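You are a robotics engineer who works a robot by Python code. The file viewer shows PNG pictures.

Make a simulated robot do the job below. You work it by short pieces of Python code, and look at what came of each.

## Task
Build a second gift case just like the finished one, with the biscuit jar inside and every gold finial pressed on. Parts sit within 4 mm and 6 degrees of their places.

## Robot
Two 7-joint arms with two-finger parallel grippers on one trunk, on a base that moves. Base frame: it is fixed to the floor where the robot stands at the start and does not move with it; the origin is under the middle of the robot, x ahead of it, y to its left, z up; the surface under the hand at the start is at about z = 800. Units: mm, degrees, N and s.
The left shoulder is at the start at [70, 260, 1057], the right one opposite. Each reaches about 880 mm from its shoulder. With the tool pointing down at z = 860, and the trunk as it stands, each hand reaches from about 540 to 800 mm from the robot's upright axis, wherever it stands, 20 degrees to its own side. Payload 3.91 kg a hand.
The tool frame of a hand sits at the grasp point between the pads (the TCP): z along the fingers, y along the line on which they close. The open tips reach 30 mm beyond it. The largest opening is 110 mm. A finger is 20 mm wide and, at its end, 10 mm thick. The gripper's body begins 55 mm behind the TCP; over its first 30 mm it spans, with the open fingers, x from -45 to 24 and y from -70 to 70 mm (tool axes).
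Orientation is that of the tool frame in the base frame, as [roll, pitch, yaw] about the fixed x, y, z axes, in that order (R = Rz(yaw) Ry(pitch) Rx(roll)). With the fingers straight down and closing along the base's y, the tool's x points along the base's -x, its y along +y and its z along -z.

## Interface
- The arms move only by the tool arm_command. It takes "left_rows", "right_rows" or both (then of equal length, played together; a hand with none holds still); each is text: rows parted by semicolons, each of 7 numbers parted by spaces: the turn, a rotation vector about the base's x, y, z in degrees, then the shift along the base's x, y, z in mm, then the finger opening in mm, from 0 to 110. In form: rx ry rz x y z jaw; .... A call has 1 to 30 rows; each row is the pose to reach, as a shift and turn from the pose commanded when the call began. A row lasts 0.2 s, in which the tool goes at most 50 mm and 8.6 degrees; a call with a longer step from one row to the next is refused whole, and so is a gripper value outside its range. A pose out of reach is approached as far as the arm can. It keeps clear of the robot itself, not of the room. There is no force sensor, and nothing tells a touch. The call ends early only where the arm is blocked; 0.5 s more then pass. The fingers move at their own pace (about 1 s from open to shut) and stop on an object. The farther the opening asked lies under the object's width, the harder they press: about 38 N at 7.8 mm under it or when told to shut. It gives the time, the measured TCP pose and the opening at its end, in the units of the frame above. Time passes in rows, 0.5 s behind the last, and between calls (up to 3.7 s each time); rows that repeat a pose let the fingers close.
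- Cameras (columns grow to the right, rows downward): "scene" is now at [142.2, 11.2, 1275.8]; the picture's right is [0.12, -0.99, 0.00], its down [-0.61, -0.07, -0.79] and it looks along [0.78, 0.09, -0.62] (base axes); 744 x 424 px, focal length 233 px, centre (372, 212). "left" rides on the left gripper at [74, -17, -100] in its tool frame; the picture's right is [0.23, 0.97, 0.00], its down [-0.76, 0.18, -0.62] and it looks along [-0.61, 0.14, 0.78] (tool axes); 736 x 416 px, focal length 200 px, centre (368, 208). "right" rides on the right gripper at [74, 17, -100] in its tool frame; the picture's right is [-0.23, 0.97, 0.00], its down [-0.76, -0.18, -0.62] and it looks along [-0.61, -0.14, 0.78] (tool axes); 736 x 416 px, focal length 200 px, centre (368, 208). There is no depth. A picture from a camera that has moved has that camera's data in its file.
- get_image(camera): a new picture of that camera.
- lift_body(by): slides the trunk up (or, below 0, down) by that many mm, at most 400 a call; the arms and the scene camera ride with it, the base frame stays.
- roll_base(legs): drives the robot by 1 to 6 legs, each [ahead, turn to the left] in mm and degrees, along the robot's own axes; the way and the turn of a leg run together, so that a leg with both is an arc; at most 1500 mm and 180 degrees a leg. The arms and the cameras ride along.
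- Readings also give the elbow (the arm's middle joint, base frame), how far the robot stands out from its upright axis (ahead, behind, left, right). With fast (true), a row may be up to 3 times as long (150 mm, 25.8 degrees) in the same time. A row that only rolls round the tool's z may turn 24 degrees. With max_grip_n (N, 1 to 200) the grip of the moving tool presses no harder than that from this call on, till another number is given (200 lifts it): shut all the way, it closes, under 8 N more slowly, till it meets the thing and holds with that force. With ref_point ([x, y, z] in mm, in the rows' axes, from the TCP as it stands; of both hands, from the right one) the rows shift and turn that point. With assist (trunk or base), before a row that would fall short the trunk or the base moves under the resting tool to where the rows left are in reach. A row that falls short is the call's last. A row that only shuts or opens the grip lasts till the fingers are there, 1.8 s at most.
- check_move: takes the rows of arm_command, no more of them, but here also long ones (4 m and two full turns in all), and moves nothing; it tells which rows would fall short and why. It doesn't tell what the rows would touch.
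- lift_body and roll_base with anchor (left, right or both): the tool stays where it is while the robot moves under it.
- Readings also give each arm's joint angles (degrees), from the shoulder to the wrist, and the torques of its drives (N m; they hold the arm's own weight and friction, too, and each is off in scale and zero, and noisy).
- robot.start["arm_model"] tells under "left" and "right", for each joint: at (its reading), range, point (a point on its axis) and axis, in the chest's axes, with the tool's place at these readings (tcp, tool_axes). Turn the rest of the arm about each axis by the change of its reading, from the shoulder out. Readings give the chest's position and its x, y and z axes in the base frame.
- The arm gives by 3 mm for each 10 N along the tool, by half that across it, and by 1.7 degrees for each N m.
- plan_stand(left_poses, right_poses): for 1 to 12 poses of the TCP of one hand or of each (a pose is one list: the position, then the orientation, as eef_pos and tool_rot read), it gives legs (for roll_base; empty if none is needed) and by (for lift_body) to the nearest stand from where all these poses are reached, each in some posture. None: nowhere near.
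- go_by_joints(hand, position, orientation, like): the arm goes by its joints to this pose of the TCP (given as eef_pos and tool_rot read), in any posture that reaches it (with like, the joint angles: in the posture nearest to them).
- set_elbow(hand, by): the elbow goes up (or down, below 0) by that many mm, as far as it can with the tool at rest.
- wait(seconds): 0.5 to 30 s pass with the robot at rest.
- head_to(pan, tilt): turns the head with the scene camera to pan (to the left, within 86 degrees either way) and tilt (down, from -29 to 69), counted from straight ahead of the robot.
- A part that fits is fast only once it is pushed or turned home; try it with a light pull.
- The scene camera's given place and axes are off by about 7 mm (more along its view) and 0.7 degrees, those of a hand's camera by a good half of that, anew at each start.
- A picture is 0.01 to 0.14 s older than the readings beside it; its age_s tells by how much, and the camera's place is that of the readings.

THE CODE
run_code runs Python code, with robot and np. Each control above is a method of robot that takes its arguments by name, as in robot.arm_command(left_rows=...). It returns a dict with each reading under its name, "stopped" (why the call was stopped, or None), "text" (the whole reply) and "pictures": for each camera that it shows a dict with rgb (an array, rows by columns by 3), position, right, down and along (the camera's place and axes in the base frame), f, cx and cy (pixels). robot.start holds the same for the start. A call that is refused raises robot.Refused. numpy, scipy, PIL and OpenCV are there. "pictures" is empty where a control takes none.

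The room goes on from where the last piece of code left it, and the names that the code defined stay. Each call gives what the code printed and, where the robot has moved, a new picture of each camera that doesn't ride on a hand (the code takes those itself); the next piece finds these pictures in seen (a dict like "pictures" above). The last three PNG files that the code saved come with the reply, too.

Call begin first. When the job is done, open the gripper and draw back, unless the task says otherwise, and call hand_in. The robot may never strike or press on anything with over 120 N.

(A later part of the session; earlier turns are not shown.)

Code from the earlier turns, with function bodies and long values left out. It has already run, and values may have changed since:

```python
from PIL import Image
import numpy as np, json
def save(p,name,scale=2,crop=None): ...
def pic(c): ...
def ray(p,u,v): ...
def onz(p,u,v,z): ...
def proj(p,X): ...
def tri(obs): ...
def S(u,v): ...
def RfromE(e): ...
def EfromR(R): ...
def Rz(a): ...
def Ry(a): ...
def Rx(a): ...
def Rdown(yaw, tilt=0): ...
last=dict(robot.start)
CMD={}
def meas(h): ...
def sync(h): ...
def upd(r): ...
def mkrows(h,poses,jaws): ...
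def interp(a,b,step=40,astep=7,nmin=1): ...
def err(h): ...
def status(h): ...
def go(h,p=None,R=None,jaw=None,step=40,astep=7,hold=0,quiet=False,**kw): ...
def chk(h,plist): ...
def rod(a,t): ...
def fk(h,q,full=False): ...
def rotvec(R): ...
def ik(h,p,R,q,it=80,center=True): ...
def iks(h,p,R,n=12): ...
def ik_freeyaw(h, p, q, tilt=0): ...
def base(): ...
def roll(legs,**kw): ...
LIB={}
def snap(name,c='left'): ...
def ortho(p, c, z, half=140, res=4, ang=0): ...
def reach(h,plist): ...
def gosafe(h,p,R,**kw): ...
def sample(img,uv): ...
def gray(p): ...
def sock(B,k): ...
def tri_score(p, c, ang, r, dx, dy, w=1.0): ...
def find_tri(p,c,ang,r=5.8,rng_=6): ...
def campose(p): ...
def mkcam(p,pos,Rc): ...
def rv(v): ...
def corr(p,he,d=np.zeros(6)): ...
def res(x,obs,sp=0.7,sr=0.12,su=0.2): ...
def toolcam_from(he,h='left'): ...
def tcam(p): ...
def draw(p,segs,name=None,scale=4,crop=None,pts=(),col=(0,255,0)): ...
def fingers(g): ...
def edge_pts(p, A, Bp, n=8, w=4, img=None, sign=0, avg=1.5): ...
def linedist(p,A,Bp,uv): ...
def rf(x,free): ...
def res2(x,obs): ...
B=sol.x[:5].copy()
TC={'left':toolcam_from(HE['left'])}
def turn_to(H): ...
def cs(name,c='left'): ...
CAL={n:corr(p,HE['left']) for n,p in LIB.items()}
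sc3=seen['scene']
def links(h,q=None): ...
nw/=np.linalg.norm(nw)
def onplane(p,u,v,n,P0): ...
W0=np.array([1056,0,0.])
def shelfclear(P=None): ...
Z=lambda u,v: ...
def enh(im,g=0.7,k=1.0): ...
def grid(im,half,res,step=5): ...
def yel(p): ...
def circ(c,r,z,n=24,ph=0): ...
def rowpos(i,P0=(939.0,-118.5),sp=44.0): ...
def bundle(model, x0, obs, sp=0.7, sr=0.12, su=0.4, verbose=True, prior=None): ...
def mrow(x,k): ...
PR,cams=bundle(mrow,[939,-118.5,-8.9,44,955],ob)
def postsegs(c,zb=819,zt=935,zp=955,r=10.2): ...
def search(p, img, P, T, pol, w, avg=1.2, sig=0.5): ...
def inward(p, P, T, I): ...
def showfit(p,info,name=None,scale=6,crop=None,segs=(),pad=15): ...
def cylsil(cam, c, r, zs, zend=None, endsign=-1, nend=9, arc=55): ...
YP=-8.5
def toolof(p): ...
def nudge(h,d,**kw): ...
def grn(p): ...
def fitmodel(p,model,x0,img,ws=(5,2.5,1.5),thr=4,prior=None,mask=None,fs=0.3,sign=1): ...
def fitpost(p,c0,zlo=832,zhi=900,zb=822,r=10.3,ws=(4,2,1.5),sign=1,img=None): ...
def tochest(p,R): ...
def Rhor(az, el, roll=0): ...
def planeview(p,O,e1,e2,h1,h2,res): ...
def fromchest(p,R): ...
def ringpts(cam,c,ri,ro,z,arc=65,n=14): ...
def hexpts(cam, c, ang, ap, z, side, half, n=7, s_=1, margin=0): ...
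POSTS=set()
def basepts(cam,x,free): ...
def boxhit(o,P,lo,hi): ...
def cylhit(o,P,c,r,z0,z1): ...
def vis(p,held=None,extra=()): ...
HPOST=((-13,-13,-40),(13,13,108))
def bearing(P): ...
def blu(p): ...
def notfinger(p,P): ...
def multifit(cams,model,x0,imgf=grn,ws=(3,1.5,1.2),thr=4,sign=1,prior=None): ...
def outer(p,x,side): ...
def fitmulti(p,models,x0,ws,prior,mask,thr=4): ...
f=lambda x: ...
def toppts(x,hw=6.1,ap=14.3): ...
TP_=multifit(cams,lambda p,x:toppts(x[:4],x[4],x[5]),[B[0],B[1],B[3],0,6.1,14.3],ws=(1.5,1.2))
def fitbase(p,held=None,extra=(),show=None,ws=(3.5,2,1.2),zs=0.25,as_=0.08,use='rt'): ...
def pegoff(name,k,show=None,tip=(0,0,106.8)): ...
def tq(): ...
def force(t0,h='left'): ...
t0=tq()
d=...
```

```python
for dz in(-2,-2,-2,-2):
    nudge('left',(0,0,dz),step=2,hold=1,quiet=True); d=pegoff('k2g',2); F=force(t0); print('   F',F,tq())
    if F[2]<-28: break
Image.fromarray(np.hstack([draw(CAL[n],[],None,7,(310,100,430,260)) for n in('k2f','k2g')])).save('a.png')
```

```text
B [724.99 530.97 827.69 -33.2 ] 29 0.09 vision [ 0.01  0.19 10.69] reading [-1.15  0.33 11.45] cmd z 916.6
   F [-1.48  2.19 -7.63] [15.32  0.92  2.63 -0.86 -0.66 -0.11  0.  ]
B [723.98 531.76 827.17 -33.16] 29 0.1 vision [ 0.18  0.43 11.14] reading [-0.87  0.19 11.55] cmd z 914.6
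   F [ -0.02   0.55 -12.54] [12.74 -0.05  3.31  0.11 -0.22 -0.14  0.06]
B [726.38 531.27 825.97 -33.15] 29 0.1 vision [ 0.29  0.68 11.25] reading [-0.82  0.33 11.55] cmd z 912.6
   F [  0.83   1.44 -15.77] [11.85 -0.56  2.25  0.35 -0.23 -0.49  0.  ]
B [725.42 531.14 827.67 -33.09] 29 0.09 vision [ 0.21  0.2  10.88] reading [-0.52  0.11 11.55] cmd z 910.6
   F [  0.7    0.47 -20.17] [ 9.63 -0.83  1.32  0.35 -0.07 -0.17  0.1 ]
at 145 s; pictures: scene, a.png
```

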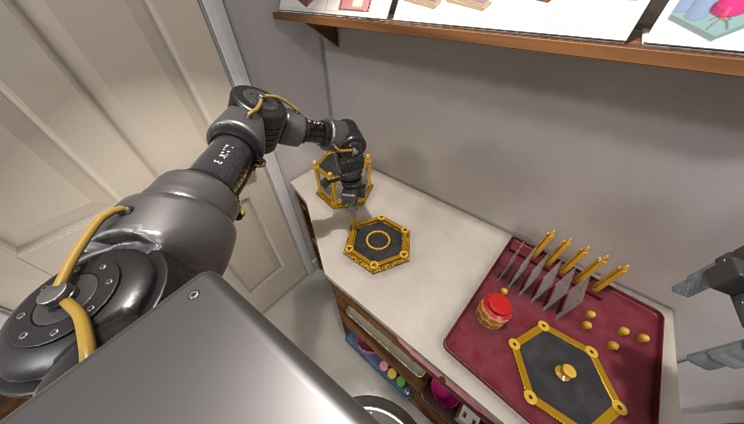

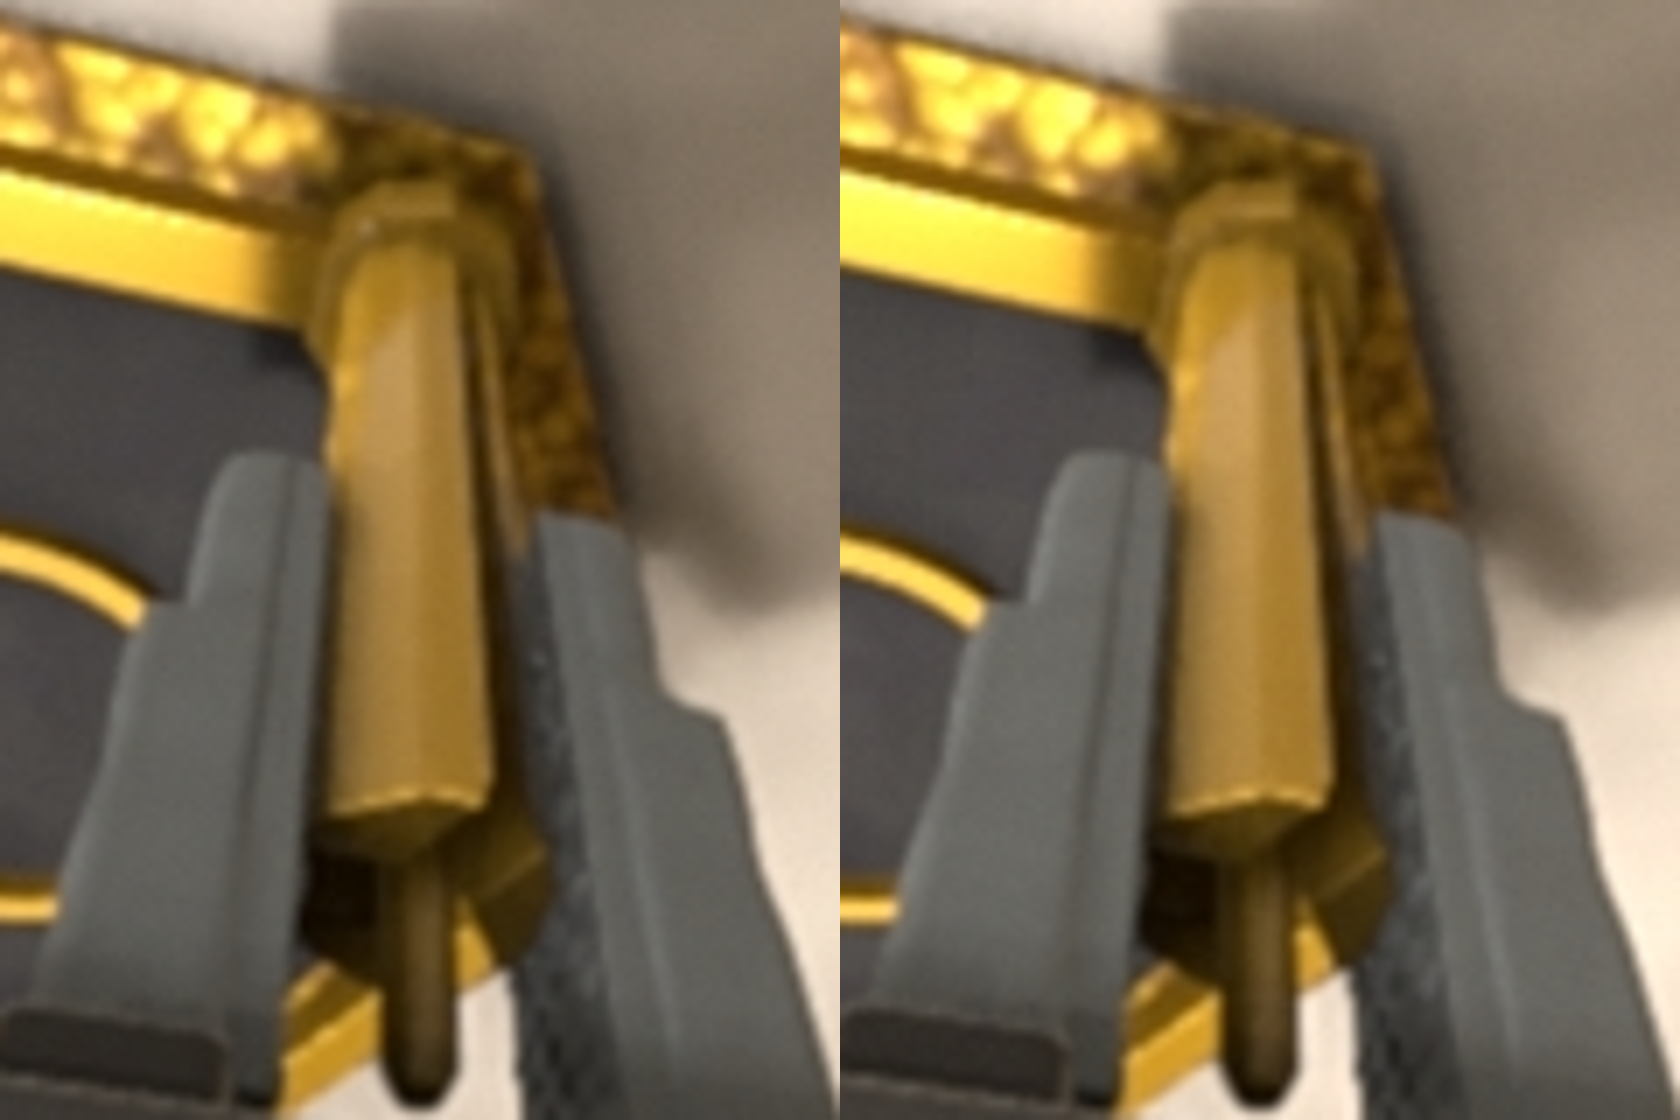

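```python
TIP=(0,0,108.7)
for z in(921,924,926,928):
    go('left',p=[*CMD['left'][0][:2],z],step=3,hold=1,quiet=True); d=pegoff('k2p%d'%z,2,tip=TIP); F=force(t0); print('   F',F,tq())
Image.fromarray(np.hstack([draw(CAL[n],[],None,7,(310,100,430,260)) for n in('k2p921','k2p928')])).save('a.png')
```

```text
B [725.19 531.14 827.37 -33.14] 30 0.09 vision [ 0.25  0.46 12.97] reading [ 0.23  0.07 14.05] cmd z 921.0
   F [-0.21  1.69 -1.56] [18.76 -0.33  4.66 -0.69 -0.44 -0.37  0.05]
B [724.38 531.76 827.66 -33.09] 31 0.09 vision [ 0.27  0.4  10.42] reading [-0.49  0.3  11.45] cmd z 924.0
   F [-0.72  0.44  3.01] [20.8  -0.46  6.02 -0.36 -0.33 -0.12 -0.03]
B [725.15 530.69 826.31 -33.15] 32 0.09 vision [0.41 0.44 8.6 ] reading [-1.5  -0.24  9.55] cmd z 926.0
   F [-0.07  1.56  2.65] [20.73 -1.13  5.78 -1.04 -0.49 -0.42  0.06]
B [726.06 531.38 826.24 -33.15] 33 0.1 vision [0.51 0.66 7.17] reading [-2.26 -1.46  6.25] cmd z 928.0
   F [-0.64  2.55  3.42] [20.56  0.01  5.95 -1.14 -0.74 -0.52  0.04]
at 148 s; pictures: scene, a.png
```

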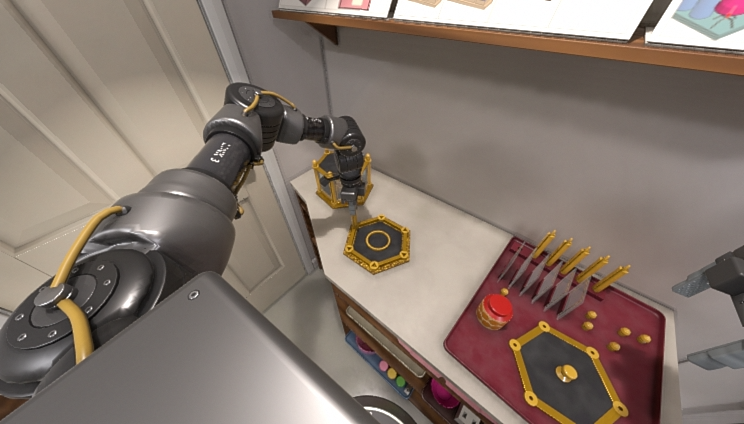

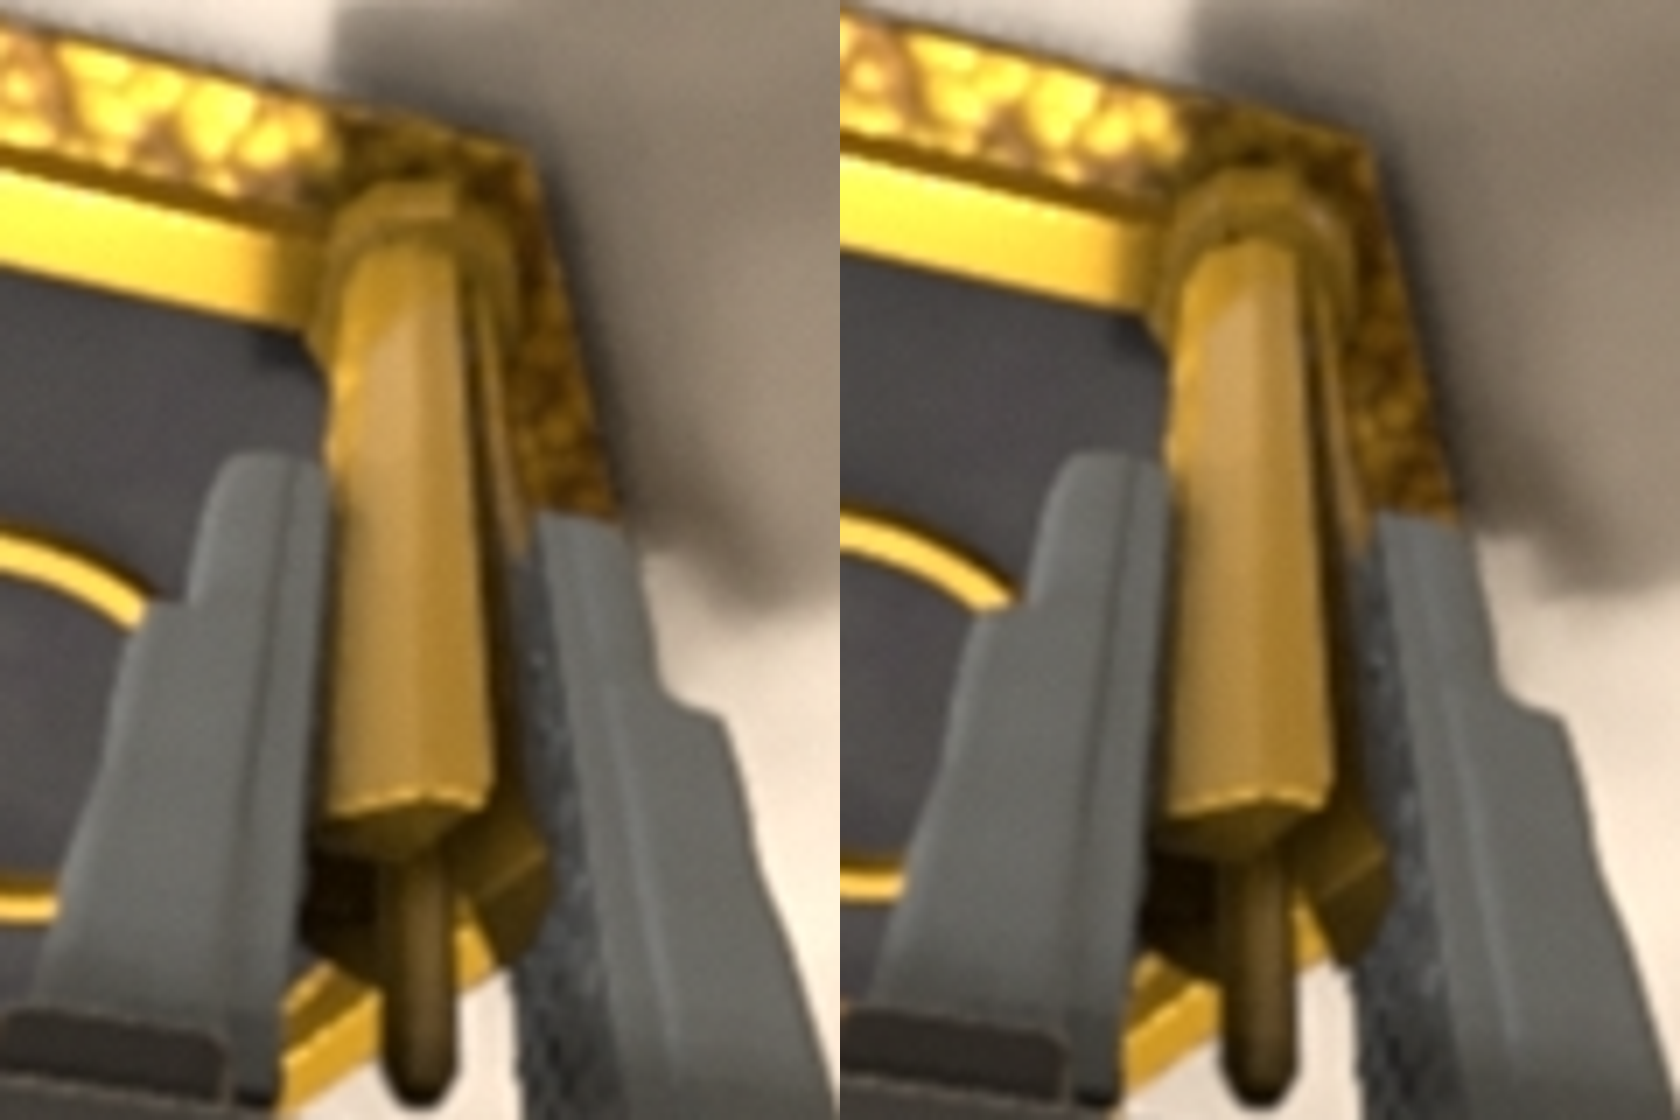

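```python
go('left',p=[*CMD['left'][0][:2],916],step=2,hold=1,quiet=True); d=pegoff('k2q',2,tip=TIP); print(force(t0))
go('left',p=[*CMD['left'][0][:2],921.5],step=3,hold=1,quiet=True)
go('left',jaw=34,hold=2); a=cs('k2r'); i1=draw(a,[],None,7,(310,100,430,260))
nudge('left',(0,0,90),step=15); POSTS.add(2)
go('left',jaw=110)
# low view from the robot's side
s2_=sock(B,2)
def lookpose(target,az,dist,down,off=12):
    # camera at dist from target, looking along az, 'down' degrees below level; target 'off' degrees from the tool z axis
    R=Rdown(az,90-down-off); v=np.array([np.cos(np.radians(down))*np.cos(np.radians(az)),np.cos(np.radians(down))*np.sin(np.radians(az)),-np.sin(np.radians(down))])
    cam=np.array(target)-v*dist; return cam-R@TC['left'][0],R
for az in(0,20,40):
    P,R=lookpose(s2_,az,200,22,10); print(az,P,reach('left',[((P[0],P[1],1010),R),(P,R)]))
Image.fromarray(i1).save('a.png')
```

```text
B [725.05 530.99 827.27 -33.13] 28 0.09 vision [ 0.31  0.43 13.12] reading [-0.63 -0.37 13.75] cmd z 916.0
[-0.34  1.18 -8.72]
left pos [730.1, 639.7, 922.9] err [-1.12 -1.43  1.4 ] [ 0.   -0.   -0.04] gap 33.9 q [94.8, 42.9, -123.9, 74.3, -61.3, 11.3, 60.2] stop None
left pos [730.0, 640.3, 1012.9] err [-1.22 -0.83  1.4 ] [0.09 0.05 0.06] gap 33.9 q [104.7, 45.0, -121.4, 79.1, -71.4, 14.0, 60.4] stop None
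left pos [729.6, 641.2, 1012.6] err [-1.62  0.07  1.1 ] [0.04 0.13 0.06] gap 109.5 q [104.6, 44.9, -121.5, 78.8, -71.4, 14.1, 60.2] stop None
0 [662.14 657.36 913.74] (True, 'every row is in reach')
20 [660.23 632.85 913.74] (True, 'every row is in reach')
40 [666.81 609.16 913.74] (False, 'left hand would fall short: row 1, 2 (row 1: joint 5, 7 at its end (1 is at the shoulder); short by 18.0 mm and 26.0 degrees; another posture of the arm reaches the last pose; with assist the robot looks for a place from which the rows are in reach)')
at 154 s; pictures: scene, a.png
```

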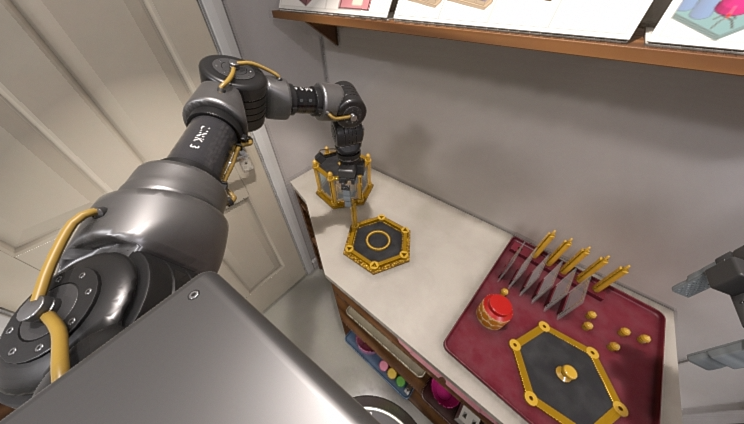

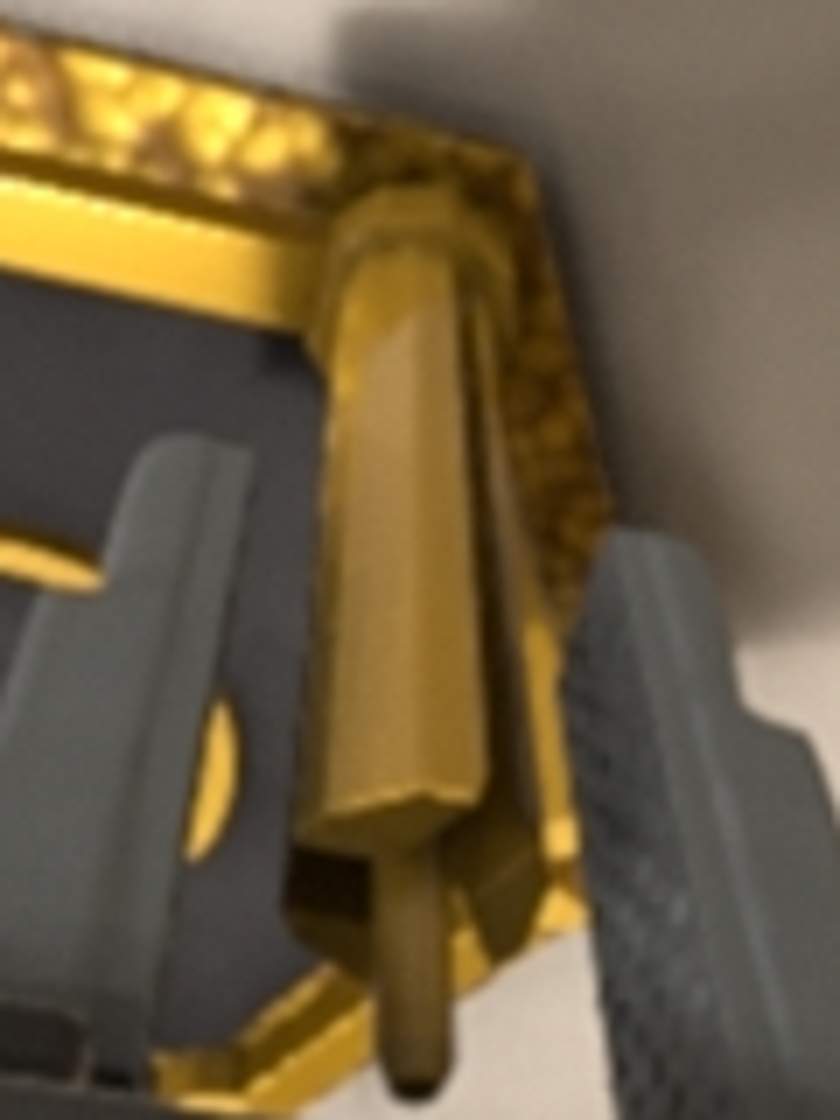

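```python
P,R=lookpose(s2_,5,195,20,10)
if gosafe('left',(P[0]-10,P[1],1020),R,astep=8) and gosafe('left',P,R,step=20):
    a=cs('low2'); save(a,'a.png')
    d=s2_-a['position']; d[2]=0; d/=np.linalg.norm(d); e1=np.cross(d,[0,0,1])
    Image.fromarray(grid(enh(planeview(a,s2_,e1,[0,0,-1],30,30,16)),30,16)).save('b.png')
```

```text
left pos [652.8, 650.2, 1021.0] err [ 0.22 -1.27  1.  ] [-0.02  0.2   0.1 ] gap 109.5 q [77.1, 83.3, -115.9, 128.2, 12.2, -48.4, 86.9] stop None
left pos [662.8, 651.5, 909.8] err [0.22 0.03 0.22] [-0.01  0.1  -0.4 ] gap 109.5 q [63.1, 70.8, -123.0, 113.1, 37.9, -42.7, 78.3] stop None
at 158 s; pictures: scene, a.png, b.png
```

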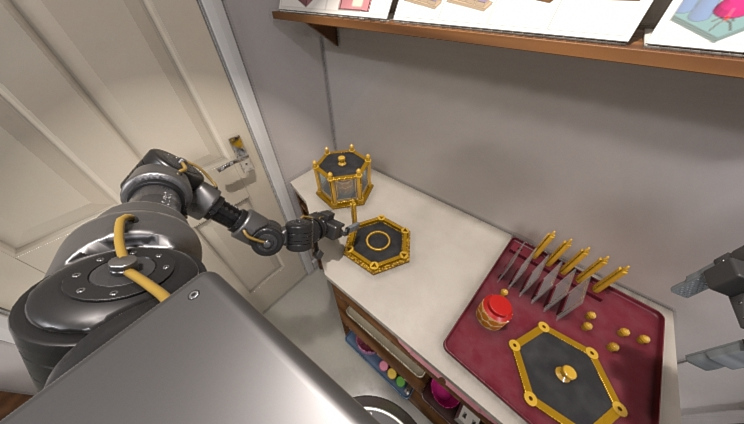

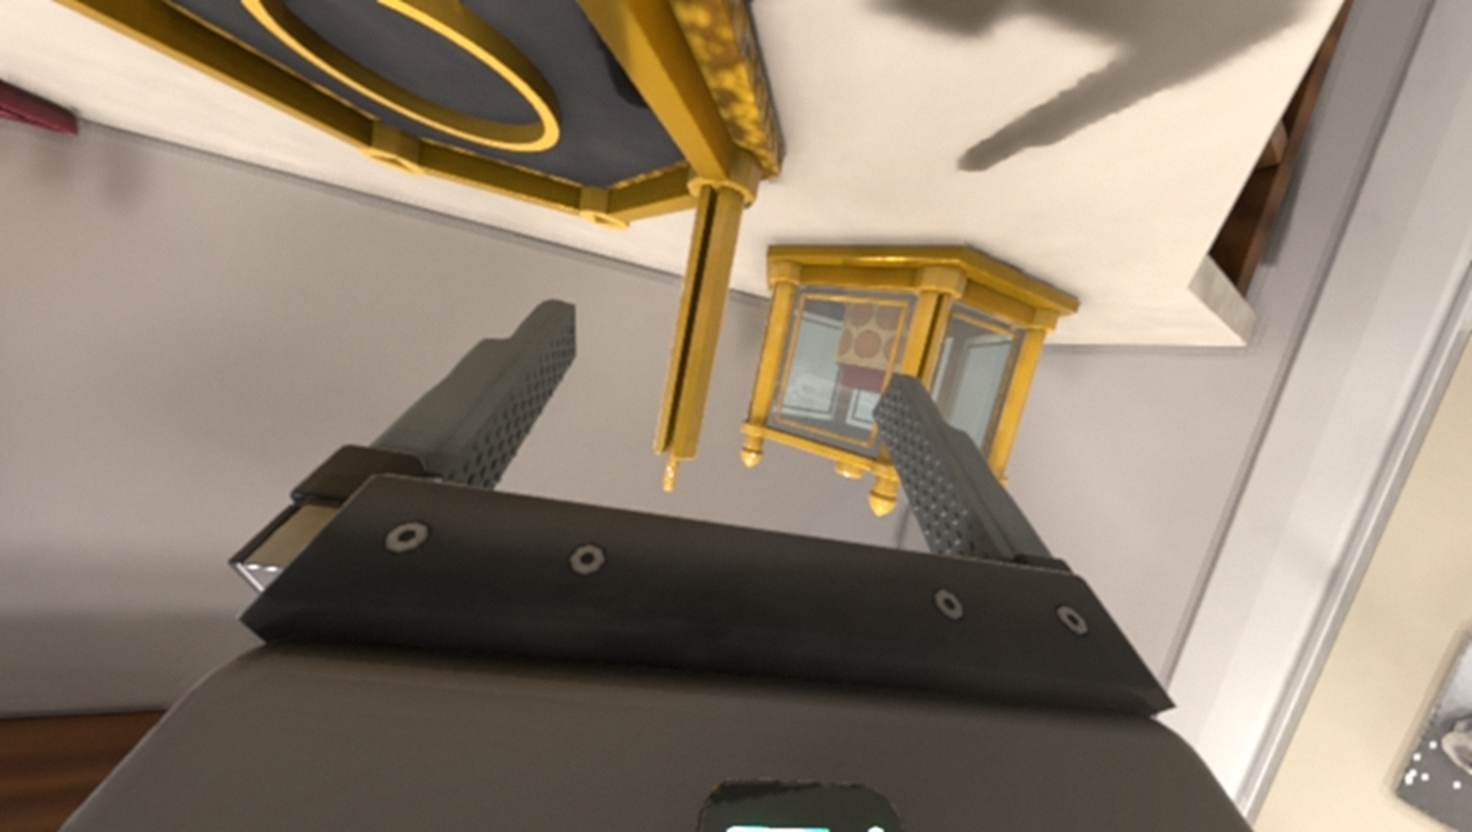

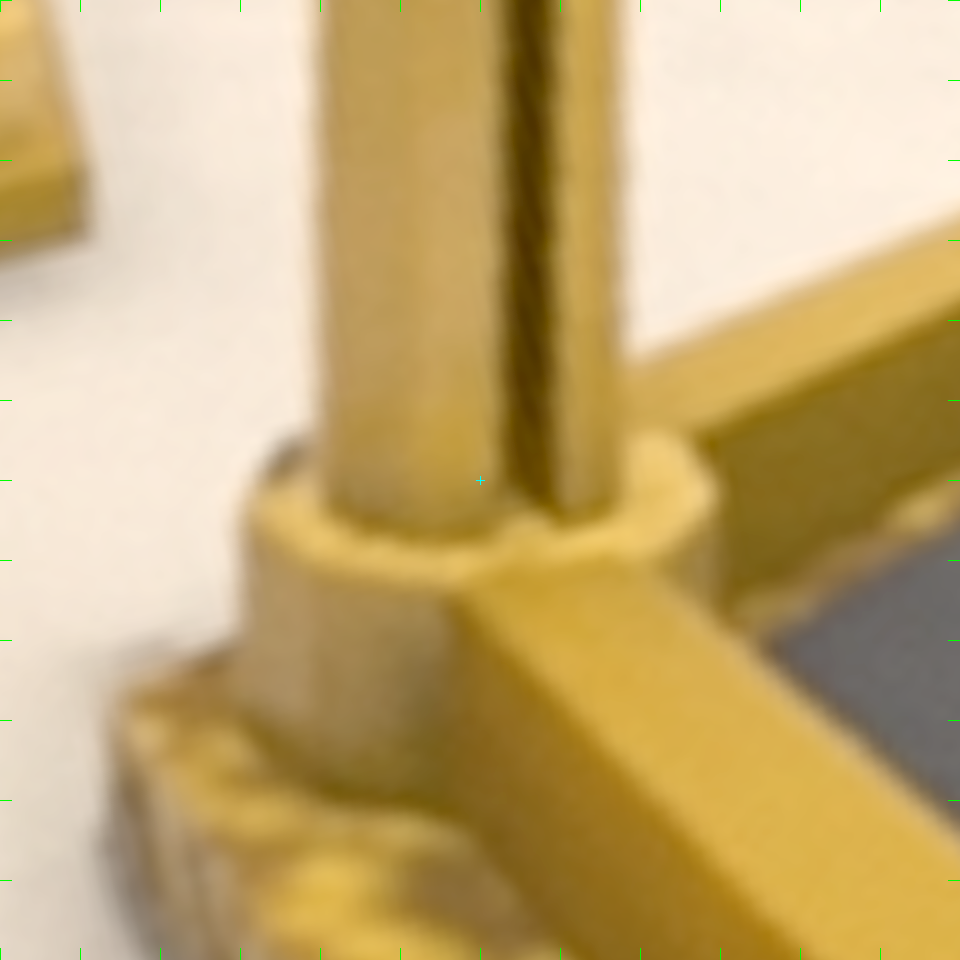

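```python
a=CAL['low2']; d=s2_-a['position']; d[2]=0; d/=np.linalg.norm(d)
print('pin tip',onplane(a,668/2,491/2,d,s2_),'lobe top',onplane(a,678/2,457/2,d,s2_-d*9))
go('left',p=(CMD['left'][0][0]-15,CMD['left'][0][1],1030),step=25)
def carry(yawrel=-45,z=1078,r=560,phi=22):
    c,H=base(); P=np.array([c[0]+r*np.cos(np.radians(H+phi)),c[1]+r*np.sin(np.radians(H+phi)),z]); return P,Rdown(H+yawrel)
def yawof(R): return np.degrees(np.arctan2(-R[1,0],-R[0,0]))
def q7yaw(psi):
    # unwrap a world yaw into the span that joint 7 allows; returns the yaw to turn by from now
    cur=yawof(CMD['left'][1]); q7=last['left_joint angles'][6]
    d=(psi-cur+180)%360-180
    return min((d,d+360,d-360),key=lambda e:abs(q7+e))
def goyaw(p,psi,step=40,quiet=True,check=True):
    # tool-down move, yaw unwound by the way joint 7 allows
    cur=yawof(CMD['left'][1]); d=q7yaw(psi); n=int(np.ceil(abs(d)/120)) or 1; p0=CMD['left'][0].copy(); p=np.array(p,float)
    wps=[(p0+(p-p0)*j/n,Rdown(cur+d*j/n)) for j in range(1,n+1)]
    for P,R in wps:
        if check:
            ok,t=reach('left',[(P,R)])
            if not ok: raise RuntimeError(t)
        if not go('left',P,R,step=step,astep=8,quiet=quiet): raise RuntimeError('stopped')
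gosafe('left',(650,560,1078),Rdown(-30),astep=8)
goyaw(*carry()[:1],base()[1]-45)
upd(robot.lift_body(by=1315-base()[0][2],anchor='left')); sync('left');sync('right'); status('left')
turn_to(-59); print(shelfclear())
```

```text
pin tip [730.63 640.27 960.81] lobe top [721.52 641.05 941.34]
left pos [645.7, 651.6, 1031.0] err [-1.88  0.13  1.  ] [ 0.04  0.1  -0.31] gap 109.5 q [77.2, 85.7, -112.8, 130.2, 7.8, -48.4, 88.6] stop None
left pos [648.9, 559.9, 1079.8] err [-1.1 -0.1  1.8] [ 0.09 -0.05 -0.2 ] gap 109.5 q [114.8, 48.6, -117.6, 109.4, -76.8, 12.3, 118.3] stop None
left pos [677.8, 404.0, 1076.6] err [0. 0. 0.] [0. 0. 0.] gap 109.5 q [109.3, 26.3, -116.9, 104.8, -68.2, 12.1, 121.7] stop None
base [158.6, 196.2, -58.1] (array([ 160.4,  195.8, 1315.1]), np.float64(-58.094829794019695)) None
78
at 167 s; pictures: scene
```

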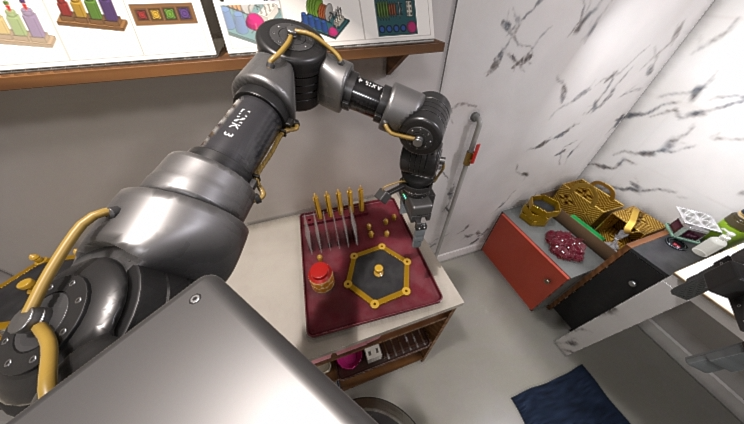

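```python
def must(ok):
    if not ok: raise RuntimeError('move failed')
def pickpost(i):
    c=mrow(PR,i); n='p%d'%i
    go('left',jaw=31,quiet=True)
    goyaw((820,c[1]+20,1035),-50)
    must(gosafe('left',(c[0],c[1],995),Rdown(YP),astep=8,hold=1,quiet=True)); print('shelf',shelfclear())
    for z,zhi in((960,900),(918,900),(None,872)):
        a=cs(n); tp,tR=toolof(a); x,inf=fitpost(a,c,zhi=zhi); d=x[:2]-tp[:2]; print(n,x,inf['n'],inf['mad'],'off',d,'tool z',tp[2].round(1))
        if np.linalg.norm(x[:2]-c[:2])>4 or inf['mad']>.3: showfit(a,inf,'a.png',8,pad=40); raise RuntimeError('post fit')
        if z is not None: must(go('left',p=CMD['left'][0]+[d[0],d[1],z-tp[2]],step=12,hold=1,quiet=True))
    if np.abs(d).max()>0.8: nudge('left',(d[0],d[1],0),hold=2,quiet=True)
    go('left',jaw=0,hold=1,quiet=True)
    a=cs(n+'g'); tp,tR=toolof(a); x,inf=fitpost(a,c,zhi=872); off=tR.T@np.r_[x[:2]-tp[:2],0]
    zg=(tp[2]+meas('left')[0][2])/2; print('gap',last['left_finger_gap'],'in tool',off[:2],'z',zg,inf['mad'])
    nudge('left',(0,0,24),step=6,quiet=True); b=cs(n+'l')
    im=np.hstack([draw(CAL[m],[],scale=5,crop=(320,100,430,260)) for m in('g5b',n+'l')]); Image.fromarray(im).save('a.png')
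    return off,zg
def postout():
    p=CMD['left'][0]
    must(gosafe('left',(p[0],p[1],1040),CMD['left'][1],step=25,quiet=True)); print('shelf',shelfclear())
    goyaw((820,p[1]+20,1042),-50); 
    P,R=carry(); goyaw(P,base()[1]-45)
off,zg=pickpost(4)
```

```text
STOPPED time: 169.8
left_eef_pos: [700.1, -43.6, 1056.4]
left_tool_rot: [-179.9, 0.1, 99.4]
left_finger_gap: 31.0
left_joint angles: [109.6, 44.5, -120.2, 110.4, -70.0, 7.5, 130.9]
left_joint torques: [17.53, -2.57, 6.94, -0.44, 0.01, 0.04, 0.06]
left_elbow: [772.8, 171.2, 1396.3]
right_eef_pos: [197.6, -367.1, 1176.0]
right_tool_rot: [-179.9, 0.2, -147.8]
right_finger_gap: 109.9
right_joint angles: [128.2, 32.2, -125.5, 110.7, -66.3, 25.0, 73.6]
right_joint torques: [16.94, -2.43, 6.1, -3.25, -0.12, 0.28, -0.17]
right_elbow: [-30.7, -326.2, 1509.0]
left joints allow a turn about the tool's z of: [300.0, -40.0]
trunk travel left (down, up): [-826.0, 114.0]
robot x, y, heading: [158.6, 196.2, -58.1]
stands out: [569.0, 284.0, 585.0, 520.0]
chest position: [158.5, 196.4, 1316.3]
chest axes: [[0.5291, -0.8486, 0.0001], [0.8486, 0.5291, 0.0009], [-0.0008, -0.0004, 1.0]]
head pan, tilt: [35.0, 44.9]
stopped in row 5 (left hand): the arm was blocked; the commanded pose is now the measured one
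Traceback (most recent call last):
  File "code56", line 25, in <module>
    off,zg=pickpost(4)
           ~~~~~~~~^^^
  File "code56", line 7, in pickpost
    goyaw((820,c[1]+20,1035),-50)
    ~~~~~^^^^^^^^^^^^^^^^^^^^^^^^
  File "code55", line 21, in goyaw
    if not go('left',P,R,step=step,astep=8,quiet=quiet): raise RuntimeError('stopped')
                                                         ^^^^^^^^^^^^^^^^^^^^^^^^^^^^^
RuntimeError: stopped
at 170 s; pictures: scene
```

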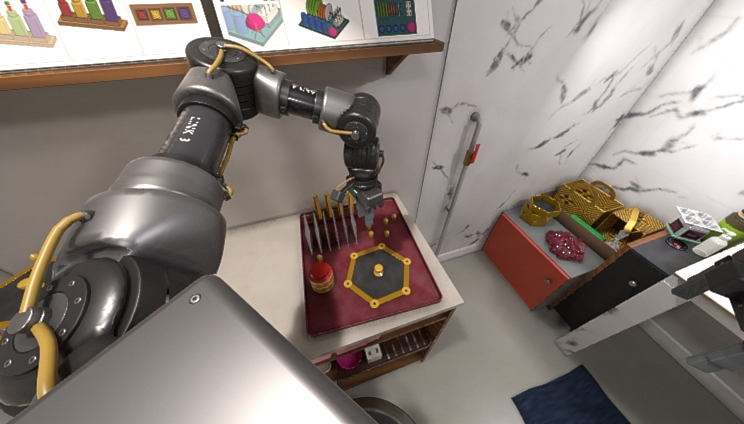

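```python
now=seen['scene']
def links2(q,c,H): 
    p,R,pts,axs=fk('left',q,True); return pts@Rz(H).T+c, axs@Rz(H).T
for n in('t0','t1','pt0','pt1','pt2','h5'):
    p=LIB[n]; P,A=links2(p['q'],*p['base']); print(n,P[3],A[3],shelfclear(P))
P,A=links2([114.8, 46.3, -121.5, 110.5, -72.1, 11.2, 135.5],*LIB['t0']['base']); print('scanner stop',P[3],A[3],shelfclear(P))
q=np.array(last['left_joint angles']); P,A=links2(q,*base()); print('now',P[3],A[3],shelfclear(P))
for f in(.6,.7,.85,1):
    p0=np.array([612,-135,1077.]); T=p0+(np.array([820,76,1035])-p0)*f
    qq,e,m=ik('left',*tochest(T,Rdown(-103+53*f)),q,30,center=False); P,A=links2(qq,*base()); print(f,T,P[3],shelfclear(P))
Image.fromarray(np.vstack([draw(now,[],scale=4,crop=(0,0,460,130)),draw(sc3,[],scale=4,crop=(0,0,460,130))])).save('a.png')
```

```text
t0 [ 780.65  227.55 1377.32] [ 0.24  0.24 -0.94] 25
t1 [ 779.72  181.29 1344.82] [ 0.22  0.43 -0.88] 25
pt0 [ 761.7   125.85 1331.93] [ 0.28  0.44 -0.85] 50
pt1 [ 788.34  221.09 1338.62] [ 0.17  0.41 -0.9 ] 29
pt2 [ 791.63  303.5  1339.54] [ 0.08  0.39 -0.92] 30
h5 [ 793.22  249.71 1311.99] [ 0.07  0.38 -0.92] 41
scanner stop [ 768.4   192.02 1400.15] [ 0.31  0.18 -0.93] 35
now [ 771.66  169.83 1398.63] [ 0.28  0.23 -0.93] 30
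0.6 [ 736.8   -8.4 1051.8] [ 783.13  211.35 1390.34] 21
0.7 [ 757.6   12.7 1047.6] [ 787.56  235.53 1384.83] 18
0.85 [ 788.8    44.35 1041.3 ] [ 791.05  269.7  1376.32] 18
1 [ 820.   76. 1035.] [ 791.5   300.15 1367.77] 21
at 170 s; pictures: a.png
```

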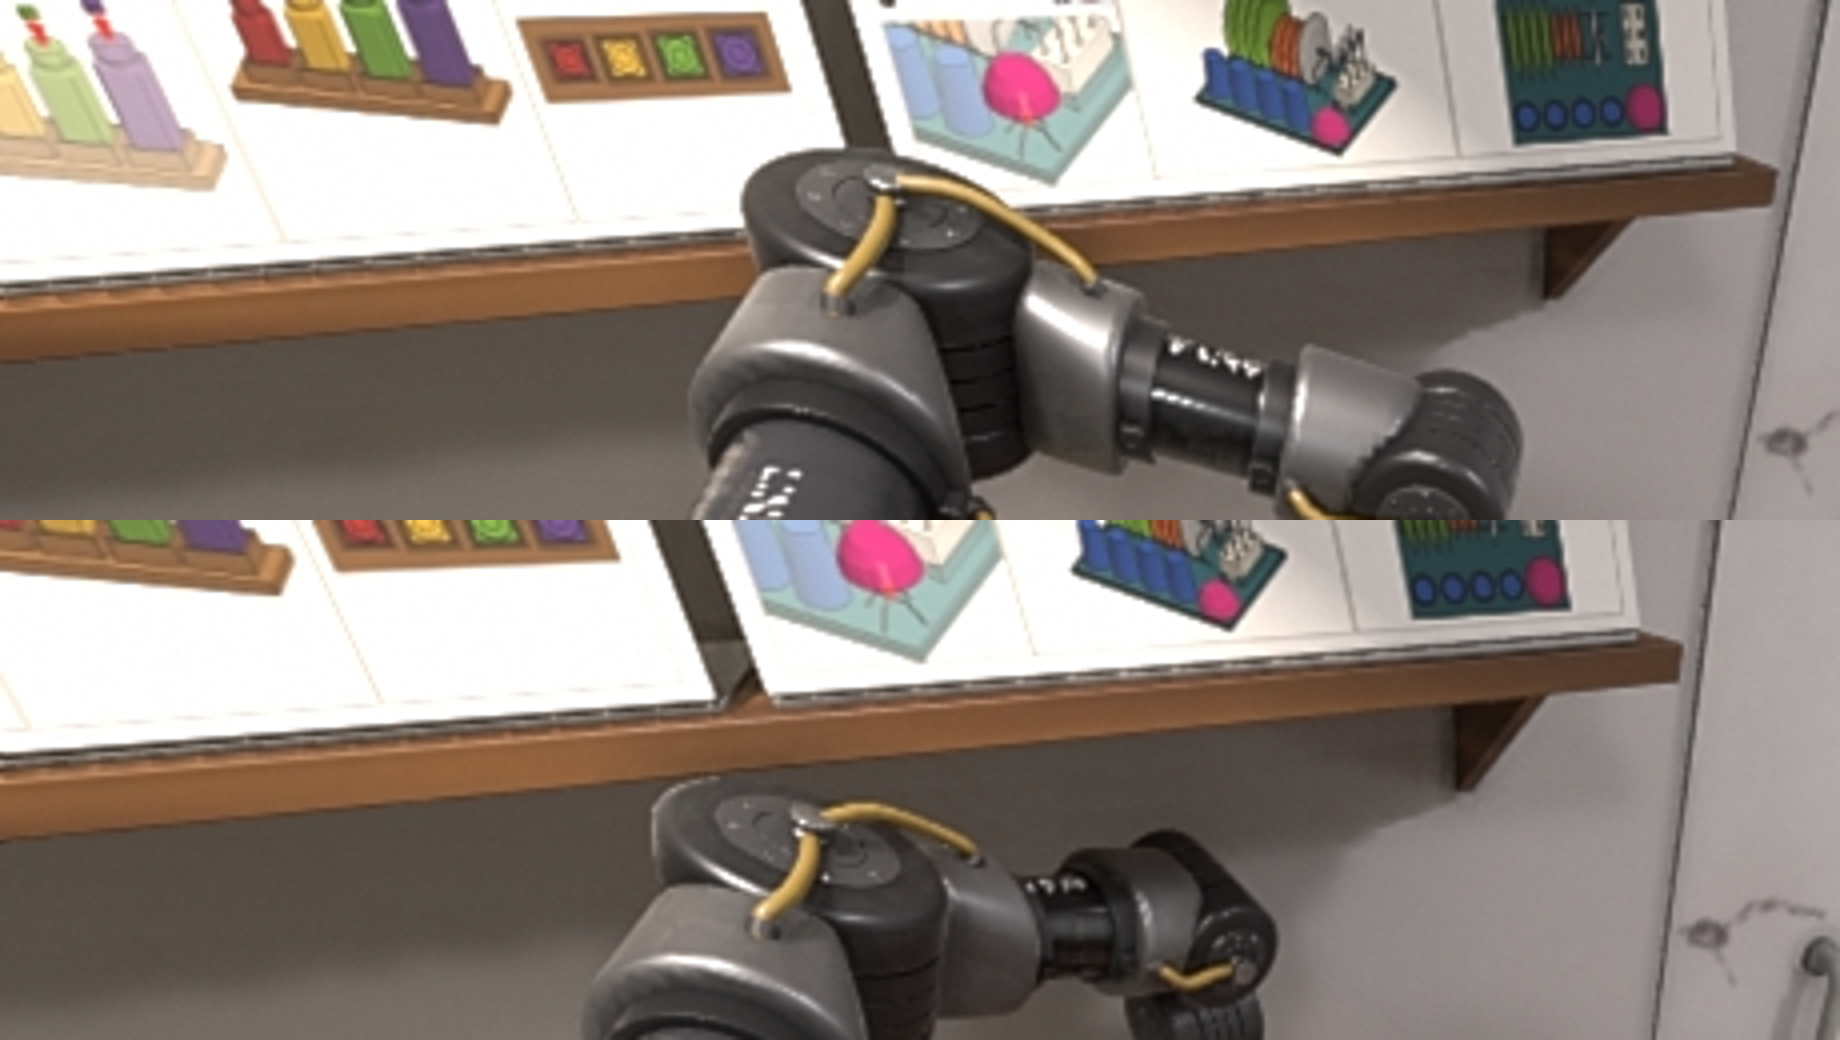

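```python
p=LIB['side0']
print('wall edge',[onplane(p,u/2,v/2,nw,W0) for u,v in[(420,0),(475,35)]])
for z in(1375,1385,1395):
    X=[onz(p,u/2,v/2,z) for u,v in[(0,167),(270,176),(540,183)]]; print(z,X,[round((W0-x)@nw) for x in X])
n1=np.cross(ray(p,0,167/2),ray(p,270,183/2)); n2=np.cross(ray(now,0,90),ray(now,443,50.5))
for y in(600,200,-100):
    X=np.linalg.solve(np.array([n1,n2,[0,1,0]]),[n1@p['position'],n2@now['position'],y]); print(X,(W0-X)@nw)
draw(p,[],'a.png',5,(0,0,300,110));
```

```text
wall edge [array([1111.88,  846.68, 1397.58]), array([1120.08,  970.84, 1400.15])]
1375 [array([ 833.24,  358.45, 1375.  ]), array([ 846.04,  491.39, 1375.  ]), array([ 894.44,  959.66, 1375.  ])] [246, 242, 224]
1385 [array([ 836.36,  364.15, 1385.  ]), array([ 849.49,  500.56, 1385.  ]), array([ 899.15,  981.02, 1385.  ])] [243, 239, 221]
1395 [array([ 839.48,  369.85, 1395.  ]), array([ 852.94,  509.72, 1395.  ]), array([ 903.87, 1002.37, 1395.  ])] [240, 236, 218]
[ 864.35  600.   1400.7 ] 230.74760840031104
[ 824.86  200.   1405.52] 243.8134701277193
[ 795.24 -100.   1409.14] 253.61286642327556
at 170 s; pictures: a.png
```

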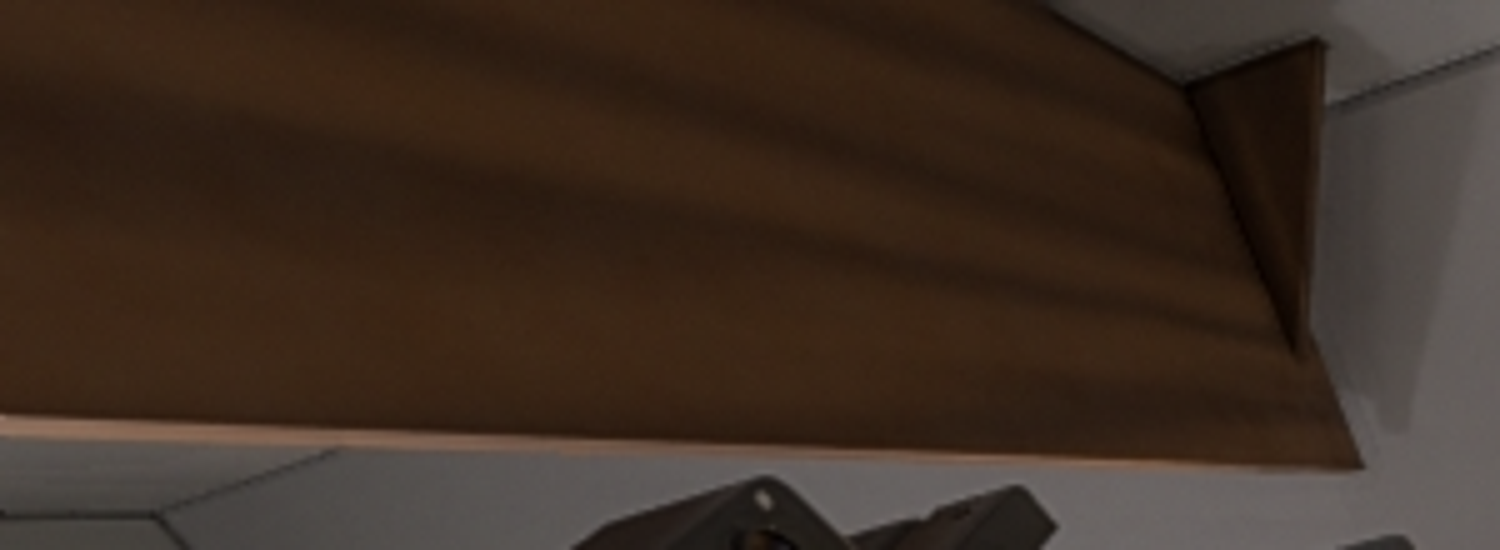

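```python
def clearq(q,c,H):
    P,A=links2(q,c,H); pts=[];rad=[]
    for j,r_,hl in((3,56,62),(4,48,52)):
        a=A[j]; u=np.cross(a,[1,0.1,0.2]);u/=np.linalg.norm(u);v=np.cross(a,u); th=np.linspace(0,2*np.pi,16,endpoint=False)
        for s_ in(-1,-.5,0,.5,1):
            pts+=list(P[j]+s_*hl*a+r_*(np.cos(th)[:,None]*u+np.sin(th)[:,None]*v)); rad+=[0]*16
    for f in np.linspace(.2,.8,4): pts.append(P[3]+(P[4]-P[3])*f); rad.append(50)
    for f in(0,1): pts.append(P[5]+(P[6]-P[5])*f); rad.append(50)
    X=np.array(pts); d=(W0-X)@nw-243; dz=1396-X[:,2]
    sd=np.where((d<0)&(dz<0),np.maximum(d,dz),np.hypot(np.maximum(d,0),np.maximum(dz,0)))-rad
    wall=((W0-X)@nw-rad).min()
    return round(float(min(sd.min(),wall)))
def shelfclear(): return clearq(last['left_joint angles'],*base())
for n in('t0','t1','pt0','pt1','pt2','h5'): print(n,clearq(LIB[n]['q'],*LIB[n]['base']),end='; ')
print('now',shelfclear())
def simpath(wps,q=None,c=None,H=None,start=None):
    q=np.array(last['left_joint angles']) if q is None else q
    if c is None: c,H=base()
    cur=start or CMD['left']; cl=[];mg=[];em=0
    for w in wps:
        for P,R in interp(cur,(np.array(w[0],float),w[1]),45,20):
            q,e,m=ik('left',Rz(H).T@(P-c),Rz(H).T@R,q,8,center=False); cl.append(clearq(q,c,H)); mg.append(m); em=max(em,e)
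        cur=(np.array(w[0],float),w[1])
    return min(cl),round(min(mg)),round(em,1),q
_go=go
def go(h,p=None,R=None,**kw):
    if h=='left' and (p is not None or R is not None):
        P=CMD[h][0] if p is None else np.array(p,float); RR=CMD[h][1] if R is None else R
        if np.linalg.norm(P-CMD[h][0])>12 or R is not None:
            cl=simpath([(P,RR)])[0]
            if cl<min(22,shelfclear()-1): raise RuntimeError('shelf clearance %s'%cl)
    return _go(h,p,R,**kw)
P,R=carry(); print(simpath([(P,R)])[:3])
goyaw(P,base()[1]-45,step=20); status('left'); print(shelfclear())
q0=np.array(last['left_joint angles'])
for st in((135,-90),(150,-130)):
  for i in(4,2,0):
    c=mrow(PR,i); b=np.degrees(np.arctan2(c[1]-st[1],c[0]-st[0])); r_=np.hypot(c[1]-st[1],c[0]-st[0])
    for phi in(38,44,50):
        H=b-phi; cc=np.array([*st,1315]); s0=(cc+Rz(H)@[519,210,1078-1315],Rdown(H-45))
        print(st,i,int(r_),phi,int(H),simpath([((820,c[1],1040),Rdown(-45)),((c[0],c[1],995),Rdown(YP)),((c[0],c[1],918),Rdown(YP)),((c[0],c[1],1040),Rdown(YP)),((820,c[1],1042),Rdown(-45)),s0],q0,cc,H,s0)[:3])
```

```text
t0 0; t1 2; pt0 21; pt1 -7; pt2 -8; h5 12; now -1
(2, 15, np.float64(0.0))
left pos [613.5, -135.3, 1078.8] err [ 2.28 -2.09  0.8 ] [ 0.19 -0.04  0.36] gap 31.0 q [108.9, 26.6, -115.8, 103.8, -69.7, 12.5, 121.0] stop None
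28
(135, -90) 4 843 38 -28 (21, 0, np.float64(104.3))
(135, -90) 4 843 44 -34 (20, 1, np.float64(0.0))
(135, -90) 4 843 50 -40 (13, 8, np.float64(0.0))
(135, -90) 2 819 38 -33 (20, 0, np.float64(0.0))
(135, -90) 2 819 44 -39 (10, 11, np.float64(0.0))
(135, -90) 2 819 50 -45 (7, 9, np.float64(0.0))
(135, -90) 0 804 38 -39 (12, 11, np.float64(0.0))
(135, -90) 0 804 44 -45 (5, 12, np.float64(0.0))
(135, -90) 0 804 50 -51 (-1, 9, np.float64(0.0))
(150, -130) 4 836 38 -25 (17, 0, np.float64(65.6))
(150, -130) 4 836 44 -31 (19, 7, np.float64(0.0))
(150, -130) 4 836 50 -37 (11, 7, np.float64(0.0))
(150, -130) 2 808 38 -30 (15, 10, np.float64(0.0))
(150, -130) 2 808 44 -36 (8, 11, np.float64(0.0))
(150, -130) 2 808 50 -42 (6, 8, np.float64(0.0))
(150, -130) 0 789 38 -37 (7, 12, np.float64(0.0))
(150, -130) 0 789 44 -43 (2, 12, np.float64(0.0))
(150, -130) 0 789 50 -49 (-7, 8, np.float64(0.0))
at 172 s; pictures: scene
```

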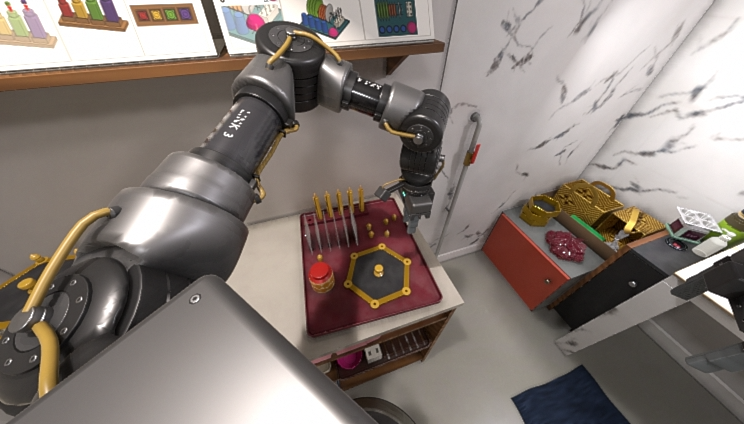

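```python
def go(h,p=None,R=None,**kw):
    if h=='left' and (p is not None or R is not None):
        P=CMD[h][0] if p is None else np.array(p,float); RR=CMD[h][1] if R is None else R
        if np.linalg.norm(P-CMD[h][0])>12 or R is not None:
            cl=simpath([(P,RR)])[0]
            if cl<min(8,shelfclear()-1): raise RuntimeError('shelf clearance %s'%cl)
    return _go(h,p,R,**kw)
def roll(legs,**kw):
    r=upd(robot.roll_base(legs=legs,**kw)); sync('left');sync('right')
    if r['stopped']: print(r['stopped'],base()); raise RuntimeError('base stopped')
    return r
def turn_to(H,tol=1.2):
    for _ in range(2):
        d=(H-base()[1]+180)%360-180
        if abs(d)>tol: roll([[0,float(d)]])
def drive_to(x,y,H):
    c=base()[0]; d=np.array([x,y])-c[:2]; L=np.linalg.norm(d)
    assert 471.6+0.072*y-x>310
    if L>20:
        a=np.degrees(np.arctan2(d[1],d[0])); s_=1
        if a>0: a-=180; s_=-1
        turn_to(a); roll([[float(s_*L),0]])
    turn_to(H,2); print('stand',base(),'shelf',shelfclear())
STAND={4:(140,-105),3:(132,-140),2:(124,-165),1:(115,-190),0:(105,-200)}
def standfor(i):
    c=mrow(PR,i); st=STAND[i]; drive_to(*st,np.degrees(np.arctan2(c[1]-st[1],c[0]-st[0]))-45)
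def pickpost(i):
    c=mrow(PR,i); n='p%d'%i
    go('left',jaw=31,quiet=True)
    goyaw((830,c[1],1025),-35,step=30)
    must(gosafe('left',(c[0],c[1],995),Rdown(YP),astep=8,step=30,hold=1,quiet=True)); print('shelf',shelfclear(),last['left_joint angles'])
    for z,zhi in((960,900),(918,900),(None,872)):
        a=cs(n); tp,tR=toolof(a); x,inf=fitpost(a,c,zhi=zhi); d=x[:2]-tp[:2]; print(n,x,inf['n'],inf['mad'].__round__(2),'off',d,'tool z',tp[2].round(1))
        if np.linalg.norm(x[:2]-c[:2])>4 or inf['mad']>.3: showfit(a,inf,'a.png',8,pad=40); raise RuntimeError('post fit')
        if z is not None: must(go('left',p=CMD['left'][0]+[d[0],d[1],z-tp[2]],step=12,hold=1,quiet=True))
    if np.abs(d).max()>0.8: nudge('left',(d[0],d[1],0),hold=2,quiet=True)
    go('left',jaw=0,hold=1,quiet=True)
    a=cs(n+'g'); tp,tR=toolof(a); x,inf=fitpost(a,c,zhi=872); off=tR.T@np.r_[x[:2]-tp[:2],0]
    zg=(tp[2]+meas('left')[0][2])/2; print('gap',last['left_finger_gap'],'in tool',off[:2],'z',zg,round(inf['mad'],2))
    nudge('left',(0,0,24),step=6,quiet=True); b=cs(n+'l')
    im=np.hstack([draw(CAL[m],[],scale=5,crop=(320,100,430,260)) for m in('g5b',n+'l')]); Image.fromarray(im).save('a.png')
    return off,zg
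standfor(4)
off,zg=pickpost(4)
```

```text
stand (array([ 141. , -105.7, 1317.6]), np.float64(-32.644338591672295)) shelf 45
shelf 44 [91.8, 36.3, -132.1, 31.6, -66.9, 34.9, 116.2]
p4 [965.32  55.44  10.82] 35 0.1 off [2.02 0.43] tool z 993.0
p4 [964.58  54.93   8.05] 35 0.1 off [-2.49 -3.83] tool z 961.3
p4 [966.49  57.    10.61] 35 0.1 off [3.21 2.09] tool z 917.1
gap 19.1 in tool [ 3.87 -2.41] z 917.0985620293777 0.09
at 190 s; pictures: scene, a.png
```

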